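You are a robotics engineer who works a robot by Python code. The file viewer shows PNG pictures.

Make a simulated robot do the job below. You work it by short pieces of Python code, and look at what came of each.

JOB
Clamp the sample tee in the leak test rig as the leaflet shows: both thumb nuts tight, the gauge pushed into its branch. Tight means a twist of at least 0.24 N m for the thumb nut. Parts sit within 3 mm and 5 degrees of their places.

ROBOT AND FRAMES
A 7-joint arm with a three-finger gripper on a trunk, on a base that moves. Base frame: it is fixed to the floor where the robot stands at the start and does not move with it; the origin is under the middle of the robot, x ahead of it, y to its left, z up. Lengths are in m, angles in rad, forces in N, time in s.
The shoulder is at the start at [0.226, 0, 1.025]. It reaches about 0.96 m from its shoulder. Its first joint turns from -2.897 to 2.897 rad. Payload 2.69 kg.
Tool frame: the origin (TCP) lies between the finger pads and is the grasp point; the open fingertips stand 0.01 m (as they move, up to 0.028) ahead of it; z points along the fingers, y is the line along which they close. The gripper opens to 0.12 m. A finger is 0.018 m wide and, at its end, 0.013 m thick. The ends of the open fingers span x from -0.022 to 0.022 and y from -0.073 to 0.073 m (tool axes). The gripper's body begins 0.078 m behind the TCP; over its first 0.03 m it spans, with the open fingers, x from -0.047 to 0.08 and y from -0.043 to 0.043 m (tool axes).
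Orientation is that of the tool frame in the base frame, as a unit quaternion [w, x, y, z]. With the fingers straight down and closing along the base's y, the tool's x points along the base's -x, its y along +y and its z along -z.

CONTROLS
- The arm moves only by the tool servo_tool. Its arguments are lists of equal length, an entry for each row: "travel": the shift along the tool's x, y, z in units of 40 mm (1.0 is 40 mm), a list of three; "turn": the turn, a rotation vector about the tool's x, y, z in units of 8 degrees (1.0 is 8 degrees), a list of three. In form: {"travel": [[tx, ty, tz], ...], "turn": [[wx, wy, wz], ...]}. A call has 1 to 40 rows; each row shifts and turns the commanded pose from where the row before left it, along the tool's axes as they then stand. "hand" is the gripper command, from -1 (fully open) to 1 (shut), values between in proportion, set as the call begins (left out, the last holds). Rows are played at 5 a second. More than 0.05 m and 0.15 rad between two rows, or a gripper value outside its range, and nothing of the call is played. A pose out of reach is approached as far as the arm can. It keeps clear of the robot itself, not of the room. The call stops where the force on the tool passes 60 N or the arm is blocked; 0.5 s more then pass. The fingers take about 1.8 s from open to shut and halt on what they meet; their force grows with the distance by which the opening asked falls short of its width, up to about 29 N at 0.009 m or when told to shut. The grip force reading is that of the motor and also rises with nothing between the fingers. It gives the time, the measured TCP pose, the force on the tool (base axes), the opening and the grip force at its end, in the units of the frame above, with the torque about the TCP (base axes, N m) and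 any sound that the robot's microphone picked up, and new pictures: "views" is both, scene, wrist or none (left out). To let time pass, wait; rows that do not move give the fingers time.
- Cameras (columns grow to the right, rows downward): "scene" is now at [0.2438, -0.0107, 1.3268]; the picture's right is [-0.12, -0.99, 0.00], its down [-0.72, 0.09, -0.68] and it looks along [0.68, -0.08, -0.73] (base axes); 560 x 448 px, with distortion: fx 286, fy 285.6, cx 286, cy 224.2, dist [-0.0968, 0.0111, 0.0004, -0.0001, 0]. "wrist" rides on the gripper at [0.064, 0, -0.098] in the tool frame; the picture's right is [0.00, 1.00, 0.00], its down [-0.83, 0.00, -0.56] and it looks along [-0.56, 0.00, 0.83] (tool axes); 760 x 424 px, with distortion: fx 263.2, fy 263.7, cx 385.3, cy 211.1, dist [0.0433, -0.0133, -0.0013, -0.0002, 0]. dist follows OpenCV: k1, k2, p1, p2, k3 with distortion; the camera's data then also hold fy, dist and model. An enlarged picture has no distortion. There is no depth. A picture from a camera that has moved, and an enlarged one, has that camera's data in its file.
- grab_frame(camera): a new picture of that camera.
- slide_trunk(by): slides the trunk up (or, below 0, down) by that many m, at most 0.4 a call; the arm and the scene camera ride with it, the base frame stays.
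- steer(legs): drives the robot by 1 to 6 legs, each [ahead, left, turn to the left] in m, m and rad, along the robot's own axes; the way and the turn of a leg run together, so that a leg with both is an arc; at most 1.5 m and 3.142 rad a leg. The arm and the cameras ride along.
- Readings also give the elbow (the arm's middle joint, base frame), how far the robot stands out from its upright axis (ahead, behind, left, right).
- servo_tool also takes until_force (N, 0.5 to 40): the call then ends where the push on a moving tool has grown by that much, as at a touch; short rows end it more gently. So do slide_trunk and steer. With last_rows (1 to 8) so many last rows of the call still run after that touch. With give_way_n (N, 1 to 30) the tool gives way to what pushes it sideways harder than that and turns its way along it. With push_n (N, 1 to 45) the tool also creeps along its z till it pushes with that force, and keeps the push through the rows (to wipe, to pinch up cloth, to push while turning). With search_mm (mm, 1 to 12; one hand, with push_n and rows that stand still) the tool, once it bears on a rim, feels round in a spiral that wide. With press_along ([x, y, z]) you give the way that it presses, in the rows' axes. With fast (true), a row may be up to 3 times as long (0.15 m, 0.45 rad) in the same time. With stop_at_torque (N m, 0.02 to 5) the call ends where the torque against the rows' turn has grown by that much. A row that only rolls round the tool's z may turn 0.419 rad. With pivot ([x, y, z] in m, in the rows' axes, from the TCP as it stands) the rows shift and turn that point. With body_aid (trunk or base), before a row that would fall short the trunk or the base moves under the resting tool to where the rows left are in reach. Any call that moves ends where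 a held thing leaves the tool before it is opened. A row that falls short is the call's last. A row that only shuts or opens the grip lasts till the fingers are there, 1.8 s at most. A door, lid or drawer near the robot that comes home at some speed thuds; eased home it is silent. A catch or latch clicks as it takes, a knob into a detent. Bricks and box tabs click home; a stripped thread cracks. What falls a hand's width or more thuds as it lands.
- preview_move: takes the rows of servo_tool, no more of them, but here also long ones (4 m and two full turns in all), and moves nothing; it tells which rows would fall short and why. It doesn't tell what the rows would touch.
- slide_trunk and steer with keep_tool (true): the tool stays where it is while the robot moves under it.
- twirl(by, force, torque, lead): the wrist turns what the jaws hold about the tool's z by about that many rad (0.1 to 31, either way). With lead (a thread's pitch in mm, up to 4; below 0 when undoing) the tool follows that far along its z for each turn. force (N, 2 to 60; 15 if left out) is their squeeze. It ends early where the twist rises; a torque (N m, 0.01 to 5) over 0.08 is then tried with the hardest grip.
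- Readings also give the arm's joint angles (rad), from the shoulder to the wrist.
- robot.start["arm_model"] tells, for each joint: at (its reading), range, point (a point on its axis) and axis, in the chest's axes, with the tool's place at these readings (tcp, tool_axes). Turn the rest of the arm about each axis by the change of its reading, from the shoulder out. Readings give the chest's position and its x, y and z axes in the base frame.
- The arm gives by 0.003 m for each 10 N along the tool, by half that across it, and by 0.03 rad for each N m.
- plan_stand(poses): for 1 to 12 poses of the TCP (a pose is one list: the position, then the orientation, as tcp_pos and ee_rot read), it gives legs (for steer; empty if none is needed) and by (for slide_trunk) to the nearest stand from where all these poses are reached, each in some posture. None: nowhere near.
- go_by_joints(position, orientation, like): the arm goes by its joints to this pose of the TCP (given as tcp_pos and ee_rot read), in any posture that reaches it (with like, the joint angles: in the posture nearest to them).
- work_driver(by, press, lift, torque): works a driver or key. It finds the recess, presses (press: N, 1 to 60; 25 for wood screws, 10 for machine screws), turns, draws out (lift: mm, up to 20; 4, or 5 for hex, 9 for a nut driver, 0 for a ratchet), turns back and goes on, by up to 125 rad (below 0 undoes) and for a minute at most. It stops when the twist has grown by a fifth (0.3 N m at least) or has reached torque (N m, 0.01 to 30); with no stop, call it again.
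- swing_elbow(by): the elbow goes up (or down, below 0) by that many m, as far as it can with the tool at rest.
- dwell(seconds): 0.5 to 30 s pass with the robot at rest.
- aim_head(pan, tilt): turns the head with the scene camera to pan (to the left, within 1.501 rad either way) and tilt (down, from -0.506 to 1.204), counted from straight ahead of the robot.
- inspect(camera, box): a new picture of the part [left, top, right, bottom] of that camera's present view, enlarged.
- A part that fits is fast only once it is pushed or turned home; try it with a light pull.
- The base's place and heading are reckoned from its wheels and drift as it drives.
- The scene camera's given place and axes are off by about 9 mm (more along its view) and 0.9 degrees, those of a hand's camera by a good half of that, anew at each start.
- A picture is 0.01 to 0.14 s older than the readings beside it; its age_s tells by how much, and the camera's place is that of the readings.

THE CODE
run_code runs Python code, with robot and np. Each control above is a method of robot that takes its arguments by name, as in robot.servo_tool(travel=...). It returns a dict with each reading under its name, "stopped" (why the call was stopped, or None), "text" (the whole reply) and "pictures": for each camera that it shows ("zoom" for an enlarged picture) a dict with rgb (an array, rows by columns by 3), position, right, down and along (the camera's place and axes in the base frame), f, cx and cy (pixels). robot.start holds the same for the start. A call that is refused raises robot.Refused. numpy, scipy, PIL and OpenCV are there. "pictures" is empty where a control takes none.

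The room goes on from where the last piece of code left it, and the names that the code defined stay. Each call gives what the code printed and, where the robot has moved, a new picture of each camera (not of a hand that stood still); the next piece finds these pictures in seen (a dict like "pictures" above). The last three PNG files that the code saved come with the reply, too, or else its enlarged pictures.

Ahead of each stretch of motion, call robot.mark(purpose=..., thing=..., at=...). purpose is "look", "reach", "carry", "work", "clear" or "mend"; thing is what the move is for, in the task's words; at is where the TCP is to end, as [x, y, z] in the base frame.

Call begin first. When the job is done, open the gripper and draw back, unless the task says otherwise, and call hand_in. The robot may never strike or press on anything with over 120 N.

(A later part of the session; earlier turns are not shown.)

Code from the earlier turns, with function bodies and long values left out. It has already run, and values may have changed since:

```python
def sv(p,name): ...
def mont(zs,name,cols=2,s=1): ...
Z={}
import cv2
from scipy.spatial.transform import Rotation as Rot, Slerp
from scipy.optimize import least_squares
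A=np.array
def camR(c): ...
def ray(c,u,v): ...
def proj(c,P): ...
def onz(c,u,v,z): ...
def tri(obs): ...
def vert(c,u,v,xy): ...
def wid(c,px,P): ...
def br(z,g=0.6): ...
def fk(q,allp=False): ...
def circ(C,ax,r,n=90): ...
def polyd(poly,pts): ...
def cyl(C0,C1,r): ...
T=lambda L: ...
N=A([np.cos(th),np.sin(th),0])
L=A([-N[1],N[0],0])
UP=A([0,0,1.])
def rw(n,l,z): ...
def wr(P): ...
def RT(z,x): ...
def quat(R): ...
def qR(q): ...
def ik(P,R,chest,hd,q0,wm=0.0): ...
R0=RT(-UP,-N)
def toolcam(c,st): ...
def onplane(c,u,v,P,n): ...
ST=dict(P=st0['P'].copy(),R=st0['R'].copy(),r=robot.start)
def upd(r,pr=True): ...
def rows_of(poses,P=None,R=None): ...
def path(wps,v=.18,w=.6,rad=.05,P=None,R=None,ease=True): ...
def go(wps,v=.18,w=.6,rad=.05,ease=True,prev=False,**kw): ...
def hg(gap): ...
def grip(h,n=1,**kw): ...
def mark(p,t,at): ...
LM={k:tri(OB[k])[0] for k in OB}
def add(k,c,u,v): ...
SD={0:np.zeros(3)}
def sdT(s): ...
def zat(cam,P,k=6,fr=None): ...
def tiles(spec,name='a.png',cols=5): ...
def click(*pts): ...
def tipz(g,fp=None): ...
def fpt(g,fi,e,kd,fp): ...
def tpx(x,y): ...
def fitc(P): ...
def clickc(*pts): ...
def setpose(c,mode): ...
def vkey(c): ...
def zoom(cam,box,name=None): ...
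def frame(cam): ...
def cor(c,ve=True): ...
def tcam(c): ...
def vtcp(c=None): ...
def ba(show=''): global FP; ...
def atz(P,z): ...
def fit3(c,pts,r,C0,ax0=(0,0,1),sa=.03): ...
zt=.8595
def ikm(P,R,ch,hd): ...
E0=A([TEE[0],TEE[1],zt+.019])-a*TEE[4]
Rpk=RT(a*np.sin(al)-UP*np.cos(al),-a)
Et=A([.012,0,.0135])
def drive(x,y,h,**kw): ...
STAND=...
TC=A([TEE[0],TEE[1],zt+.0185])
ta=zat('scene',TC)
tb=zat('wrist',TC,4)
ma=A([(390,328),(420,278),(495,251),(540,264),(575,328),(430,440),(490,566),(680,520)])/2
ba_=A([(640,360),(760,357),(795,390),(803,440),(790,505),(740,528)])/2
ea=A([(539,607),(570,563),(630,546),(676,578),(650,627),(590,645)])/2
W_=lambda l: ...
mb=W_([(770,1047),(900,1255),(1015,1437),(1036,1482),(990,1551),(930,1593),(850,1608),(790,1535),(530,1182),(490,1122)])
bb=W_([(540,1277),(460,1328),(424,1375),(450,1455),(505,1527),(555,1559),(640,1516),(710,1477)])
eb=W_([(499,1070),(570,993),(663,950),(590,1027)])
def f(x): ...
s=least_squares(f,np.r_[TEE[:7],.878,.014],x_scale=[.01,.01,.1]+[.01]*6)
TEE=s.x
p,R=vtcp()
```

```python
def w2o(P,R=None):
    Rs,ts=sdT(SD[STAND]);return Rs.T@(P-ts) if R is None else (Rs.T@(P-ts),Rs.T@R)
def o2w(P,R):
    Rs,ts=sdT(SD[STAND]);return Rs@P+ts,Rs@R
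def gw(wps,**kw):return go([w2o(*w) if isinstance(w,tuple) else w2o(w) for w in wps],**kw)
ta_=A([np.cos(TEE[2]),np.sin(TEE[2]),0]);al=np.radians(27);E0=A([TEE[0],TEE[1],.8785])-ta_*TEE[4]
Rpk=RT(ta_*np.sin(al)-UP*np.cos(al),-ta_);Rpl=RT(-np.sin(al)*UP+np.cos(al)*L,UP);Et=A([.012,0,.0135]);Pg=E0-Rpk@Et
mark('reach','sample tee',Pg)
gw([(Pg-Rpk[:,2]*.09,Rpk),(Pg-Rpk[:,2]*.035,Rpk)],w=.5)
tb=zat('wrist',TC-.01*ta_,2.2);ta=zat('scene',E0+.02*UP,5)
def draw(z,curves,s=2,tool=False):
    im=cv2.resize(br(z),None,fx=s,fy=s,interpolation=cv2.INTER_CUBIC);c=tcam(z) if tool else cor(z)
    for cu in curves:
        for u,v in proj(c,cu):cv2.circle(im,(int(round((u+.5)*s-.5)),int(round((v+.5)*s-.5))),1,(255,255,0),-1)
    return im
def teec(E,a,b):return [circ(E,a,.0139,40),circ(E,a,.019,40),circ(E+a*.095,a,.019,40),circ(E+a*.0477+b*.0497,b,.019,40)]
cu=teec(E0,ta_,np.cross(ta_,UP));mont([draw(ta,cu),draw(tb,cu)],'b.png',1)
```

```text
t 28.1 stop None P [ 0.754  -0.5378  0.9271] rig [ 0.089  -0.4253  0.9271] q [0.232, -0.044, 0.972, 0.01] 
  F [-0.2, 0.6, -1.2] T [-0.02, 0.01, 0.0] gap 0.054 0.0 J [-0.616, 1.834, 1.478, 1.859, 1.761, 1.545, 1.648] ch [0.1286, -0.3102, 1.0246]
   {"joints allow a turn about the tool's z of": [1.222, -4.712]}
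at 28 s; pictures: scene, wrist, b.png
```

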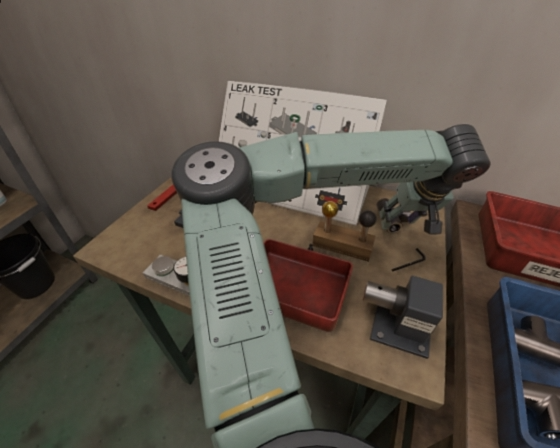

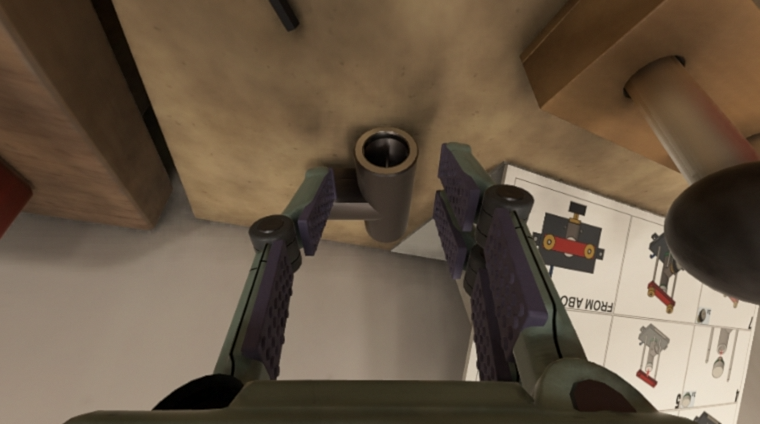

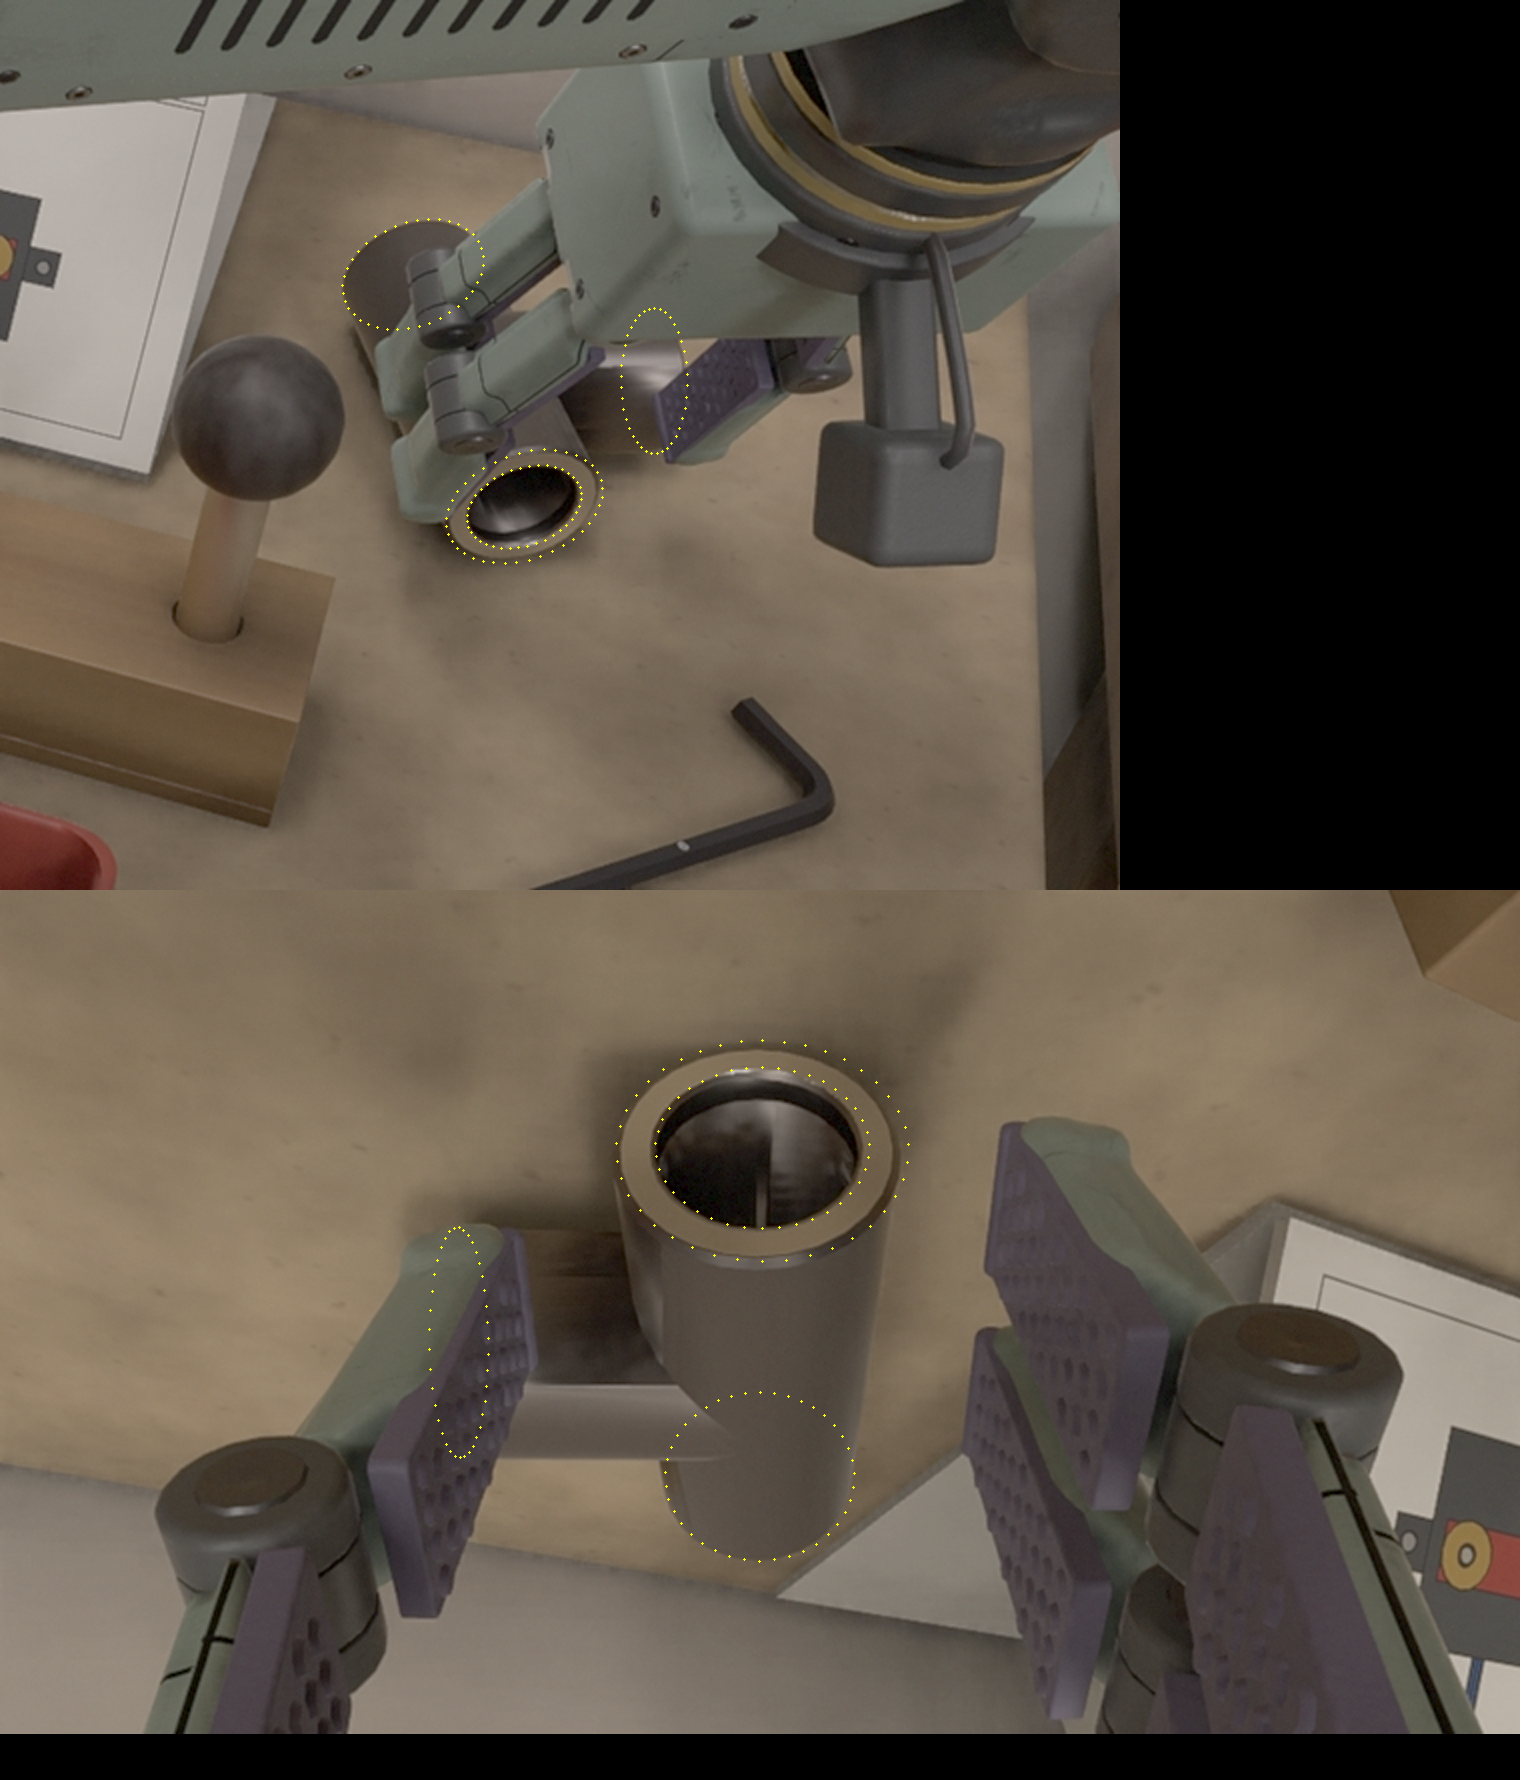

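```python
add('leafBR',tb,1288/2,(1218-890)/2);u,v=proj(cor(tb),E0)[0];add('teeE',tb,u-2.3,v+.3)
r=gw([(Pg-Rpk[:,1]*.0005,Rpk)],v=.025,until_force=6,ease=False)
if r['stopped'] is None:grip(1,3)
tb=zat('wrist',TC-.01*ta_,2.0);ta=zat('scene',E0+.02*UP,5);mont([draw(ta,cu),draw(tb,cu)],'b.png',1)
```

```text
t 29.9 stop None P [ 0.7675 -0.537   0.8944] rig [ 0.1015 -0.4202  0.8944] q [0.233, -0.044, 0.971, 0.01] 
  F [0.2, 0.0, -0.6] T [0.0, 0.0, 0.01] gap 0.054 0.1 J [-0.607, 1.796, 1.536, 1.836, 1.813, 1.497, 1.655] ch [0.1286, -0.3102, 1.0246]
   {"joints allow a turn about the tool's z of": [1.396, -4.887]}
t 31.3 stop None P [ 0.7674 -0.5369  0.8945] rig [ 0.1013 -0.4201  0.8945] q [0.233, -0.044, 0.971, 0.011] 
  F [0.5, 0.3, -0.2] T [-0.02, -0.01, -0.05] gap 0.0381 29.0 J [-0.607, 1.796, 1.536, 1.836, 1.813, 1.499, 1.655] ch [0.1285, -0.3102, 1.0246]
   {'mean force': [0.18, 0.19, 0.0], "joints allow a turn about the tool's z of": [1.396, -4.887]}
at 31 s; pictures: scene, wrist, b.png
```

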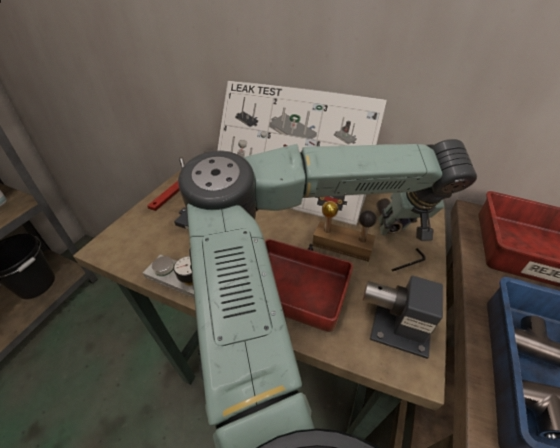

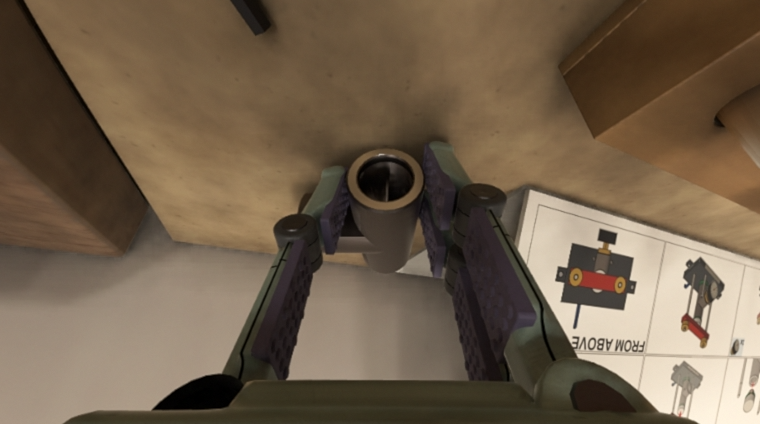

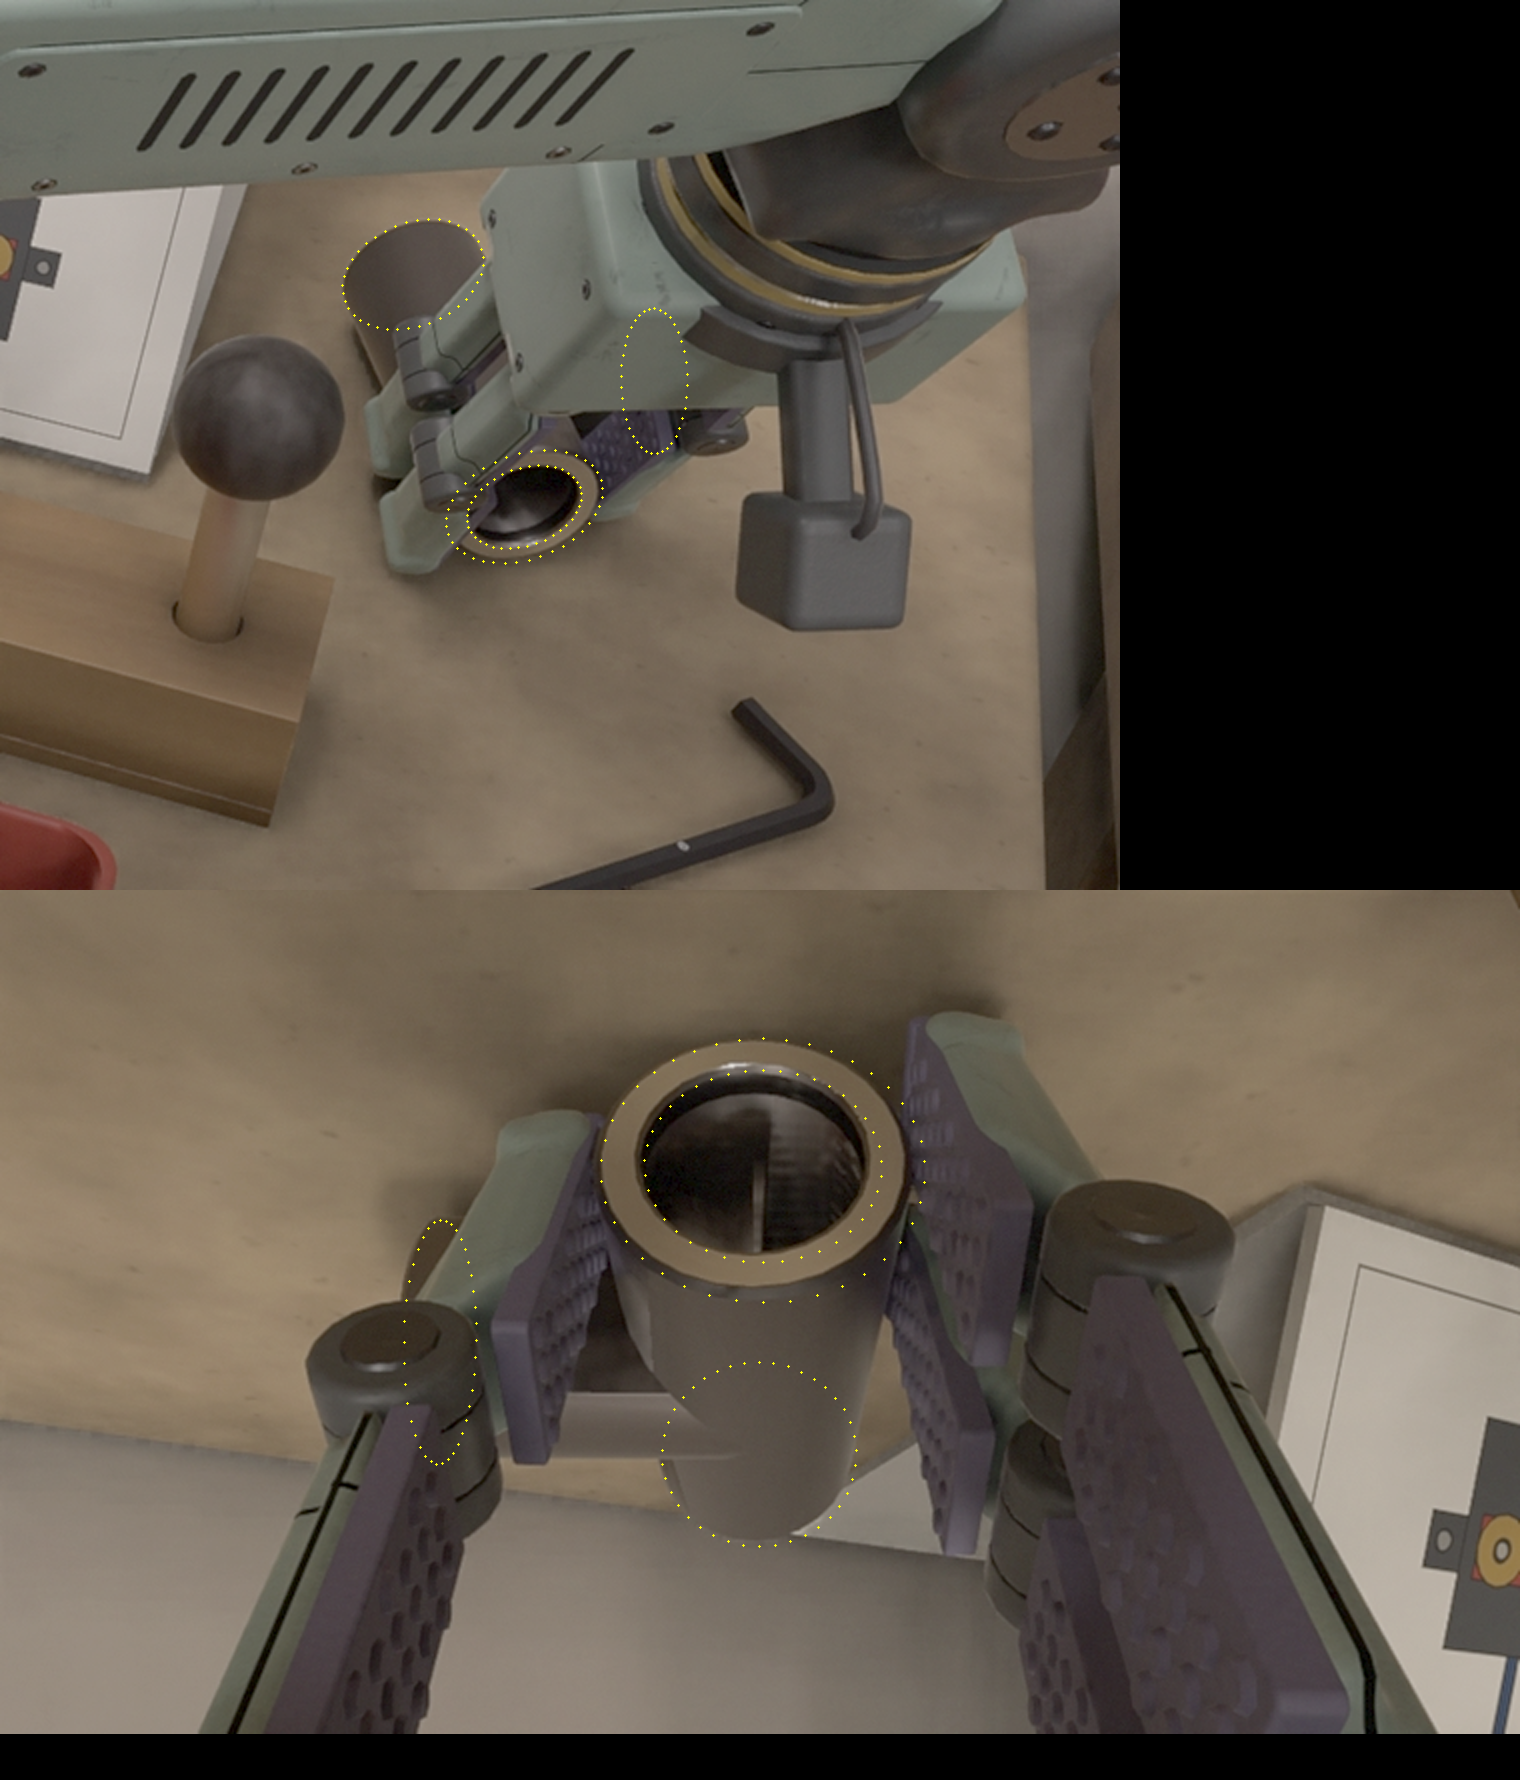

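```python
def box(x,y,z,n=5):
    g=np.meshgrid(np.linspace(*x,n),np.linspace(*y,n),np.linspace(*z,n));return np.stack([a.ravel() for a in g],1)
def handpts(g):
    t=tipz(g);h=g/2;o=[box((-.047,.035),(-.043,.043),(-.14,-.078),11),box((.05,.085),(-.015,.015),(-.125,-.09)),box((-.05,.05),(-.05,.05),(-.28,-.16),6)]
    for s,w in((1,.023),(-1,.011)):
        o+=[box((-w,w),(s*h,s*(h+.014)),(t-.03,t)),box((-w,w),(s*h,s*(h+.021)),(t-.06,t-.03))]
        for f_ in np.linspace(0,1,5):y=(h+.012)*(1-f_)+.032*f_;z=(t-.052)*(1-f_)-.078*f_;o.append(box((-w,w),(s*(y-.012),s*(y+.008)),(z-.005,z+.005),3))
    return np.vstack(o)
def segd(P,a,b):
    t=np.clip((P-a)@(b-a)/((b-a)@(b-a)+1e-12),0,1);return np.linalg.norm(P-a-np.outer(t,b-a),axis=1)
OBS={k:(atz(LM[k],.87),LM[k]-.003*UP,r) for k,r in dict(studL=.005,studR=.005,pinL=.004,pinR=.004).items()}
OBS['knob']=(atz(LM['knob'],.89),LM['knob'],.02);OBS['gold']=(atz(LM['knob']+.08*L,.89),LM['knob']+.08*L,.02)
def clear(P):
    d={k:segd(P,a,b).min()-r for k,(a,b,r) in OBS.items()};Q=wr(P)
    up=A([.152,.2725]);up/=np.linalg.norm(up);q=Q[:,[0,2]]-[.093,.863];s=q@up;h=q@A([-up[1],up[0]])
    d['leaf']=np.linalg.norm(np.maximum(0,np.c_[h,s-.31,Q[:,1]-.089,-.335-Q[:,1]]),axis=1).min();d['bench']=P[:,2].min()-.86;d['wall']=.3-Q[:,0].max()
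    k=min(d,key=d.get);return k,round(d[k]*1000)
def check(ps,g,obj=None,every=1):
    r=ST['r'];q=A(r['joint angles']);ch=A(r['chest position']);hd=np.arctan2(r['chest axes'][0][1],r['chest axes'][0][0])
    for i,(P,R) in enumerate(ps):
        q,e,el=ik(P,R,ch,hd,q,.03);P,R=o2w(P,R)
        if i%every==0 or i==len(ps)-1:print(i,wr(P).round(3),q.round(2),round(e,4),clear(P+handpts(g)@R.T),clear(P+obj@R.T) if obj is not None else '')
at=Rpk.T@ta_;bt=A([0,-1.,0]);teeP=np.vstack([circ(Et+at*s,at,.019,12) for s in np.linspace(0,.095,8)]+[circ(Et+at*.0477+bt*s,bt,.019,12) for s in(.02,.03,.04,.05)])
def RH(psi,tilt):
    a=A([np.cos(np.radians(psi)),np.sin(np.radians(psi)),0]);t=np.radians(tilt);return RT(a*np.sin(t)-UP*np.cos(t),-a*np.cos(t)-UP*np.sin(t))
dl=LM['scrL']-LM['scrR'];RA=np.degrees(np.arctan2(dl[1],dl[0]))-90;print(RA);SP=LM['spig'].copy()
Rpl=RH(RA+270,-63);Pe=atz(SP,1.02)-Rpl@Et
wp=[(rw(.09,-.425,.96),RH(8,24)),(rw(-.02,-.42,1.07),RH(55,8)),(rw(-.11,-.33,1.085),RH(130,-10)),(rw(-.13,-.21,1.085),RH(195,-40)),(rw(-.11,-.08,1.085),RH(235,-60)),(atz(Pe,1.08)-.03*N,Rpl),(atz(Pe,1.065),Rpl),(Pe,Rpl)]
ps=path([w2o(*w) for w in wp],v=.18,w=.72);check(ps,.038,teeP,2);gw(wp,w=.72,prev=True)
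```

```text
-19.006511809588815
0 [ 0.1   -0.423  0.908] [-0.6   1.81  1.51  1.83  1.78  1.52  1.66] 0.0 ('bench', 14) ('bench', 11)
2 [ 0.082 -0.424  0.965] [-0.6   1.87  1.4   1.78  1.65  1.64  1.63] 0.0 ('knob', 32) ('leaf', 29)
4 [ 0.048 -0.423  1.002] [-0.6   1.92  1.33  1.75  1.49  1.77  1.38] 0.0 ('knob', 25) ('knob', 38)
6 [ 0.012 -0.421  1.038] [-0.63  2.    1.29  1.72  1.31  1.84  1.13] 0.0 ('knob', 46) ('knob', 20)
8 [-0.022 -0.411  1.064] [-0.7   2.04  1.23  1.71  1.15  1.89  0.88] 0.0 ('knob', 74) ('knob', 30)
10 [-0.041 -0.398  1.072] [-0.79  2.03  1.17  1.76  1.1   1.87  0.61] 0.0 ('knob', 77) ('knob', 47)
12 [-0.06  -0.38   1.077] [-0.89  2.01  1.11  1.82  1.06  1.85  0.36] 0.0 ('knob', 84) ('knob', 59)
14 [-0.079 -0.361  1.08 ] [-1.    1.98  1.05  1.89  1.04  1.82  0.1 ] 0.0 ('knob', 94) ('gold', 79)
16 [-0.095 -0.341  1.082] [-1.11  1.95  0.99  1.94  1.02  1.78 -0.13] 0.0 ('knob', 110) ('gold', 92)
18 [-0.107 -0.318  1.084] [-1.22  1.91  0.94  2.02  1.05  1.75 -0.36] 0.0 ('gold', 119) ('gold', 110)
20 [-0.116 -0.293  1.085] [-1.32  1.88  0.87  2.12  1.15  1.71 -0.59] 0.0 ('gold', 131) ('gold', 126)
22 [-0.121 -0.266  1.085] [-1.42  1.87  0.84  2.21  1.26  1.67 -0.8 ] 0.0 ('gold', 130) ('gold', 129)
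24 [-0.125 -0.238  1.085] [-1.5   1.87  0.83  2.28  1.38  1.65 -1.04] 0.0 ('gold', 132) ('bench', 129)
26 [-0.126 -0.211  1.085] [-1.54  1.87  0.85  2.34  1.52  1.67 -1.29] 0.0 ('gold', 137) ('bench', 128)
28 [-0.123 -0.164  1.085] [-1.54  1.91  0.94  2.35  1.71  1.74 -1.47] 0.0 ('studR', 121) ('studR', 116)
30 [-0.116 -0.117  1.085] [-1.51  1.98  1.08  2.31  1.89  1.81 -1.65] 0.0 ('studR', 83) ('studR', 80)
32 [-0.097 -0.069  1.084] [-1.41  2.04  1.28  2.17  2.03  1.9  -1.82] 0.0 ('studR', 43) ('studR', 48)
34 [-0.05  -0.018  1.078] [-1.2   2.06  1.5   1.86  2.1   1.94 -1.87] 0.0 ('studR', 38) ('studR', 40)
36 [-0.022 -0.015  1.03 ] [-1.12  2.02  1.63  1.82  2.14  1.9  -1.94] 0.0 ('studR', 14) ('pinL', 21)
37 [-0.022 -0.015  1.015] [-1.11  2.01  1.66  1.83  2.15  1.89 -1.97] 0.0 ('studR', 14) ('pinL', 21)
38 rows: every row is in reach
at 31 s; pictures: scene, wrist
```

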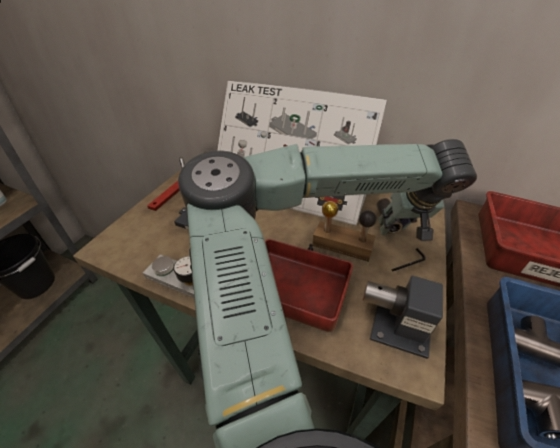

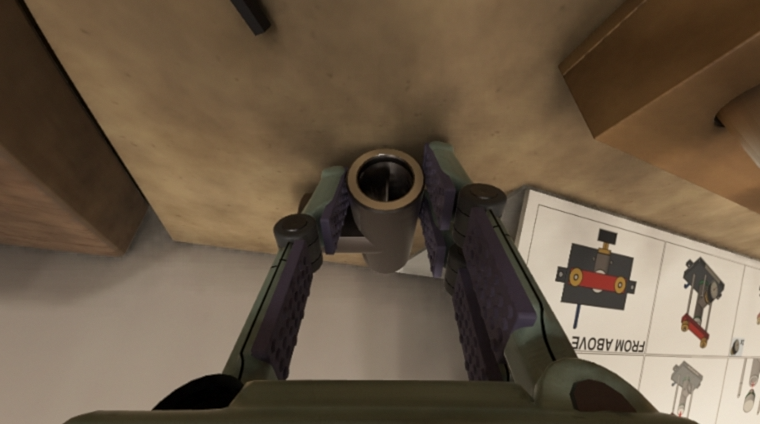

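```python
mark('carry','sample tee',w2o(atz(SP,.979)-Rpl@Et))
gw([(rw(.1,-.423,.915),RH(5,26)),(rw(.085,-.43,.99),RH(8,20))],v=.14)
cut=teec(Et,at,bt);tb=zoom('wrist',(230,120,540,300));mont([draw(tb,cut,2,True)],'b.png',1)
```

```text
t 32.9 stop None P [ 0.7484 -0.5385  0.9914] rig [ 0.0839 -0.4278  0.9914] q [0.173, -0.068, 0.982, 0.014] 
  F [0.1, -0.7, -5.5] T [0.06, 0.12, 0.0] gap 0.0381 28.1 J [-0.578, 1.911, 1.382, 1.696, 1.555, 1.662, 1.726] ch [0.1288, -0.3103, 1.0246]
   {"joints allow a turn about the tool's z of": [1.222, -4.712]}
at 33 s; pictures: scene, wrist, b.png
```

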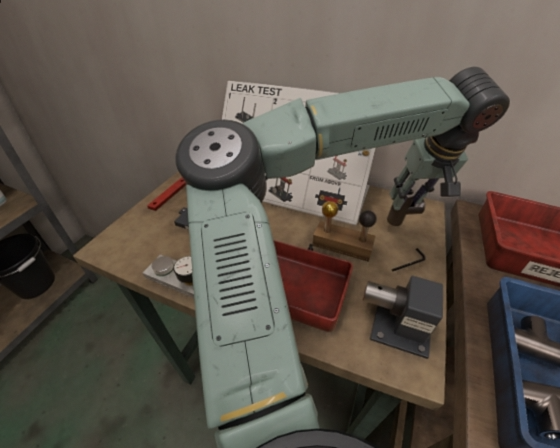

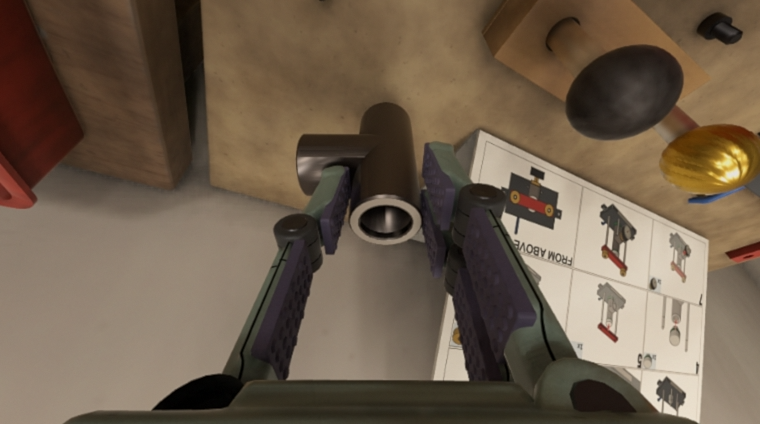

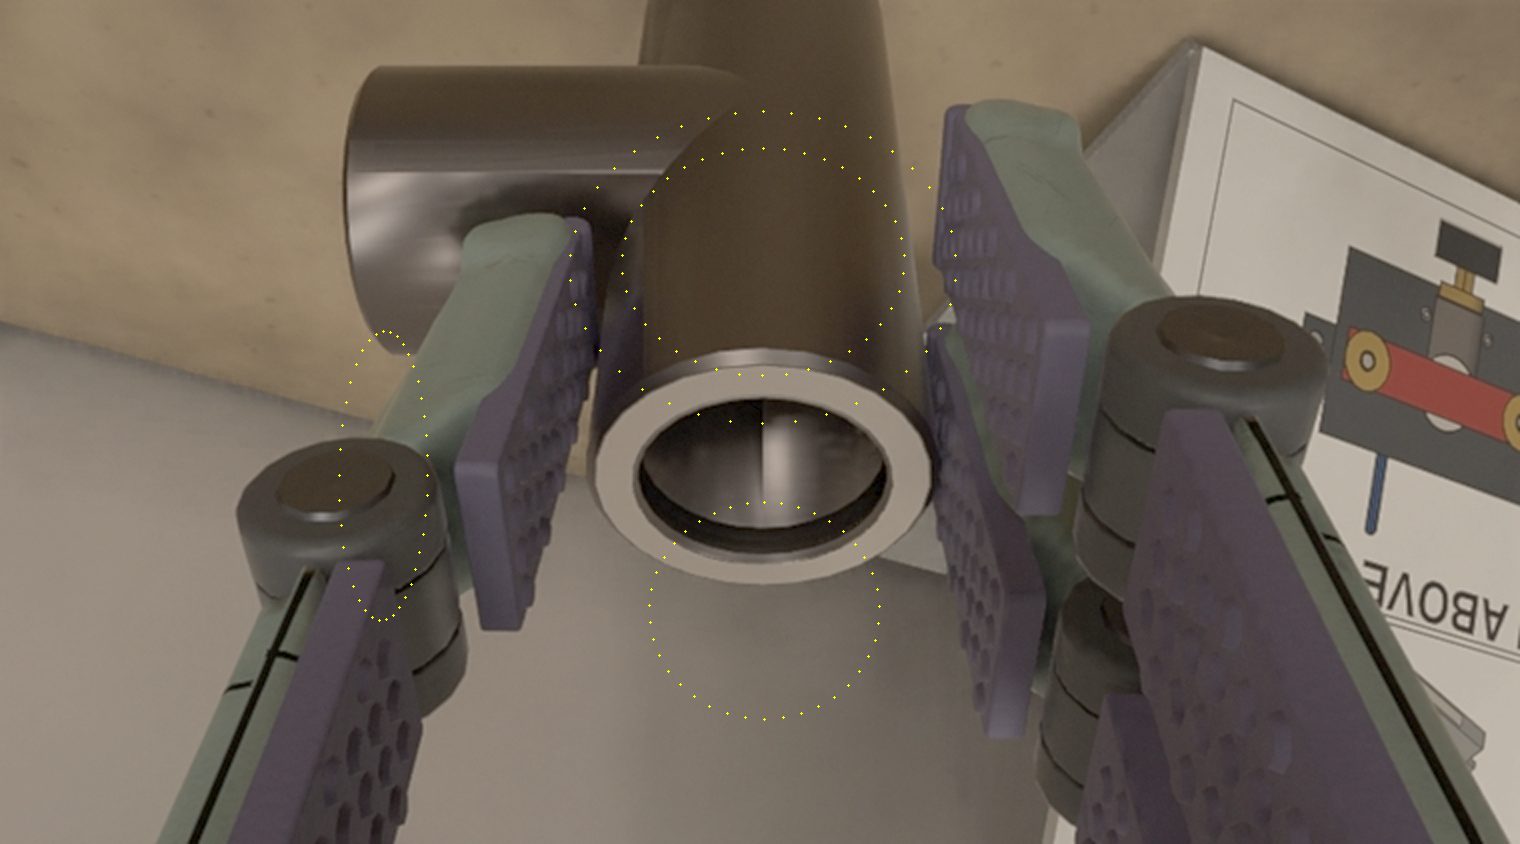

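```python
tb2=zoom('wrist',(230,90,540,260));ta=zat('scene',ST['P']-.045*UP,5);mont([br(ta),br(tb2)],'b.png',1,2)
```

```text
at 33 s; pictures: b.png
```

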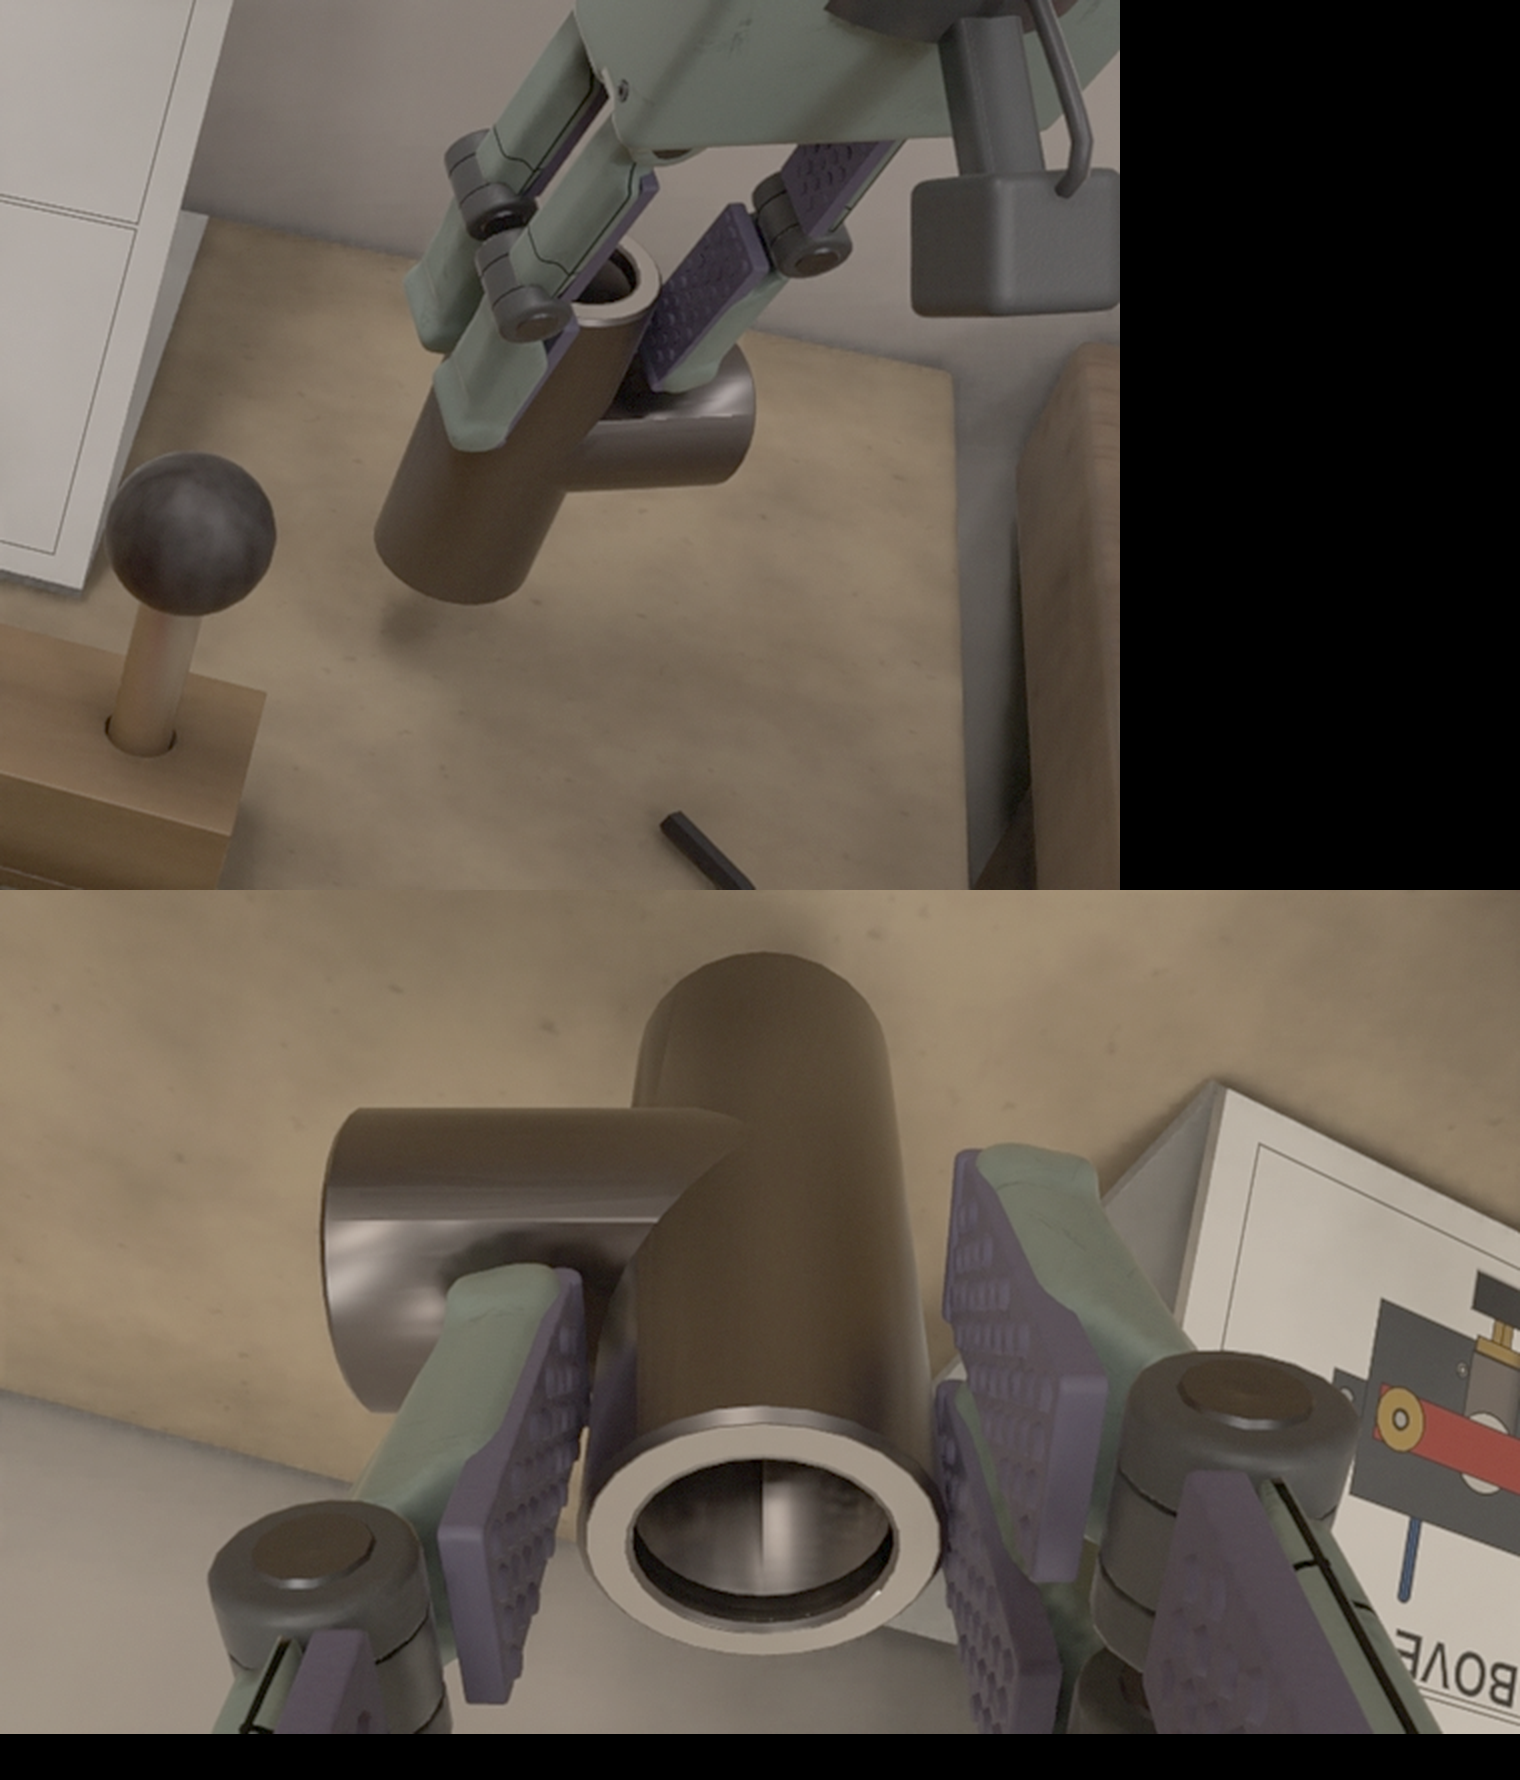

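```python
def fittee(obs,E,a,b):
    R_=np.stack([a,b,np.cross(a,b)],1)
    def f(x):
        R=Rot.from_rotvec(x[3:]).as_matrix()@R_;a,b=R[:,0],R[:,1];E=x[:3];o=[x[3:]*3]
        for c,m,e,b2 in obs:
            if len(m):o.append(polyd(proj(c,cyl(E+a*.001,E+a*.0945,.0189)),m))
            if len(e):o.append(polyd(proj(c,circ(E,a,.0139)),e))
            if len(b2):o.append(polyd(proj(c,cyl(E+a*.0477,E+a*.0477+b*.049,.0189)),b2))
        return np.hstack(o)
    s=least_squares(f,np.r_[E,0,0,0],x_scale=[.01]*3+[.2]*3);R=Rot.from_rotvec(s.x[3:]).as_matrix()@R_;print(s.fun[3:].round(1));return s.x[:3],R[:,0],R[:,1]
def scam(c):
    p,R=vtcp();return toolcam(cor(c),dict(P=p,R=R))
ob=[(tcam(tb2),W_([(763,952),(690,975),(645,1030),(636,1085),(835,975),(882,1030),(900,1170),(922,1330)]),W_([(627,1540),(899,1540),(763,1459),(763,1633)]),W_([(600,1108),(400,1108),(332,1150),(320,1250),(335,1360),(378,1412)])),
(scam(ta),A([(374,535),(405,582),(470,604),(520,586),(550,525),(410,447),(432,402)])/2,A([(641,276),(595,305)])/2,A([(600,491),(700,486),(748,450),(756,400),(742,352)])/2)]
Et,at,bt=fittee(ob,A([-.01,0,.005]),A([.2,0,.98]),A([0,-1.,0]));print(Et,at,bt,'world axis',ST['R']@at,'bottom',ST['P']+ST['R']@(Et+at*.095))
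```

```text
[ 0.6 -0.3 -0.5 -1.1 -0.2  0.7 -0.8  0.  -1.4  0.5 -0.9 -1.4  0.6 -0.2  1.   2.5  2.6 -0.3  0.9 -0.1 -0.5 -1.3 -1.8 -0.6 -2.3 -1.7  0.   0.2  0.
 -1.2 -0.6 -1.7]
[-0.0134 -0.0001  0.0091] [ 0.226  -0.0016  0.9743] [ 0.0091 -1.     -0.0038] world axis [ 0.1193  0.019  -0.9929] bottom [ 0.7753 -0.5346  0.8931]
at 33 s; pictures: none, as the robot has not moved
```

```python
Rv=RH(8,13.0);print(Rv@at)
Pd=atz(ST['P'],.8565-(Rv@(Et+at*.095))[2])
mark('mend','sample tee',Pd)
go([(atz(Pd,Pd[2]+.012),Rv),(Pd,Rv)],v=.022,rad=.002,until_force=6,ease=False)
tb=zoom('wrist',(230,90,540,260));ta=zat('scene',ST['P']-.045*UP,5);mont([br(ta),draw(tb,teec(Et,at,bt),1,True)],'b.png',2,1.2)
```

```text
[-0.0008 -0.0018 -1.0002]
t 35.4 stop stopped in row 8: the force on the tool changed by as much as was asked; the commanded pose now lies on the row's line, as far along as the tool got P [ 0.7485 -0.538   0.9603] rig [ 0.0838 -0.4273  0.9603] q [0.115, -0.066, 0.991, 0.006] 
  F [-1.1, 0.1, -4.6] T [0.1, 0.07, 0.01] gap 0.0381 28.4 J [-0.562, 1.852, 1.407, 1.642, 1.504, 1.663, 1.765] ch [0.1288, -0.3103, 1.0245]
   {"joints allow a turn about the tool's z of": [1.222, -4.712], 'stopped in row 8': "the force on the tool changed by as much as was asked; the commanded pose now lies on the row's line, as far along as the tool got"}
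at 35 s; pictures: scene, wrist, b.png
```

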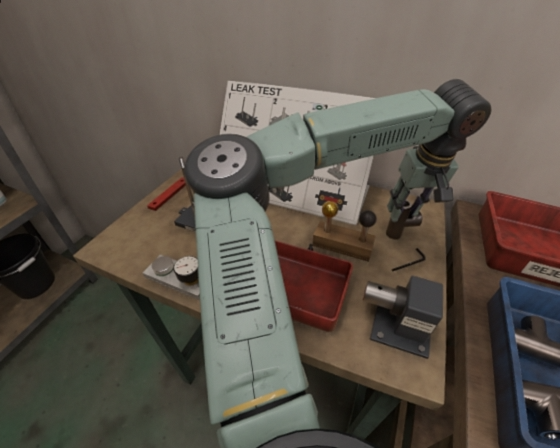

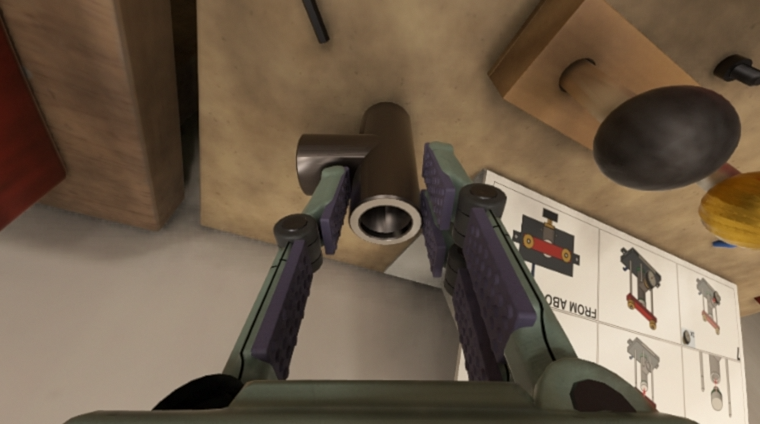

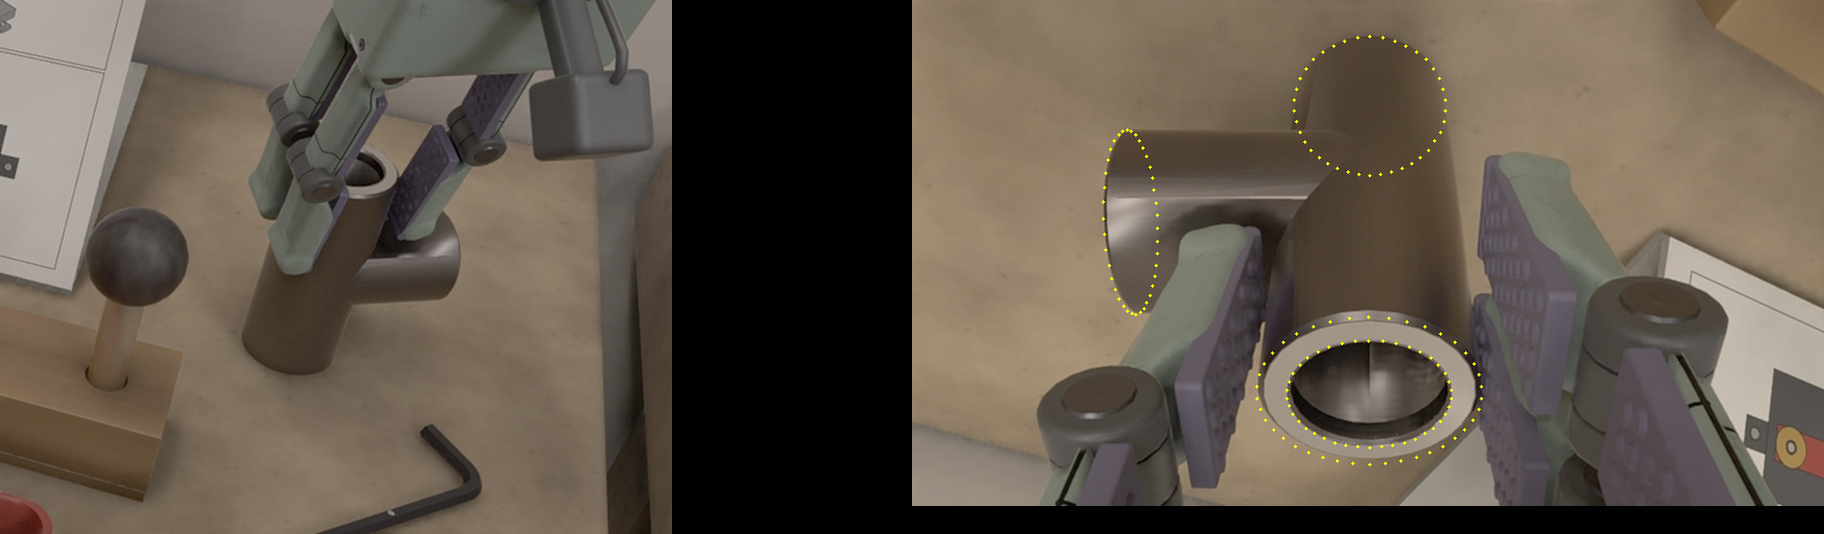

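```python
Eo=ST['P']+ST['R']@Et;print(Eo)
grip(hg(.05))
Rv=RH(7.8,0)
go([(Eo+.003*UP,Rv)],v=.05,w=.4)
Et=A([0,0,.003]);at=A([0,0,1.]);bt=A([0,-1.,0])
tb=zoom('wrist',(230,90,540,260));ta=zat('scene',ST['P']-.045*UP,5);mont([br(ta),draw(tb,teec(Et,at,bt),1,True)],'b.png',2,1.2)
```

```text
[ 0.7635 -0.5362  0.9545]
t 35.9 stop None P [ 0.7482 -0.5399  0.9601] rig [ 0.0842 -0.4292  0.9601] q [0.115, -0.066, 0.991, 0.006] 
  F [0.5, 0.3, -0.1] T [-0.03, -0.01, -0.01] gap 0.0496 0.0 J [-0.564, 1.85, 1.407, 1.644, 1.504, 1.663, 1.766] ch [0.1286, -0.3102, 1.0247]
   {'mean force': [0.19, -0.06, -1.92], "joints allow a turn about the tool's z of": [1.222, -4.712]}
t 37.3 stop None P [ 0.7634 -0.5345  0.957 ] rig [ 0.0968 -0.4191  0.957 ] q [-0.002, -0.069, 0.998, -0.001] 
  F [-0.4, 1.9, -0.4] T [-0.03, 0.01, 0.02] gap 0.0496 0.0 J [-0.487, 1.805, 1.408, 1.384, 1.363, 1.77, 1.923] ch [0.1285, -0.3101, 1.0246]
   {"joints allow a turn about the tool's z of": [1.047, -5.061]}
at 37 s; pictures: scene, wrist, b.png
```

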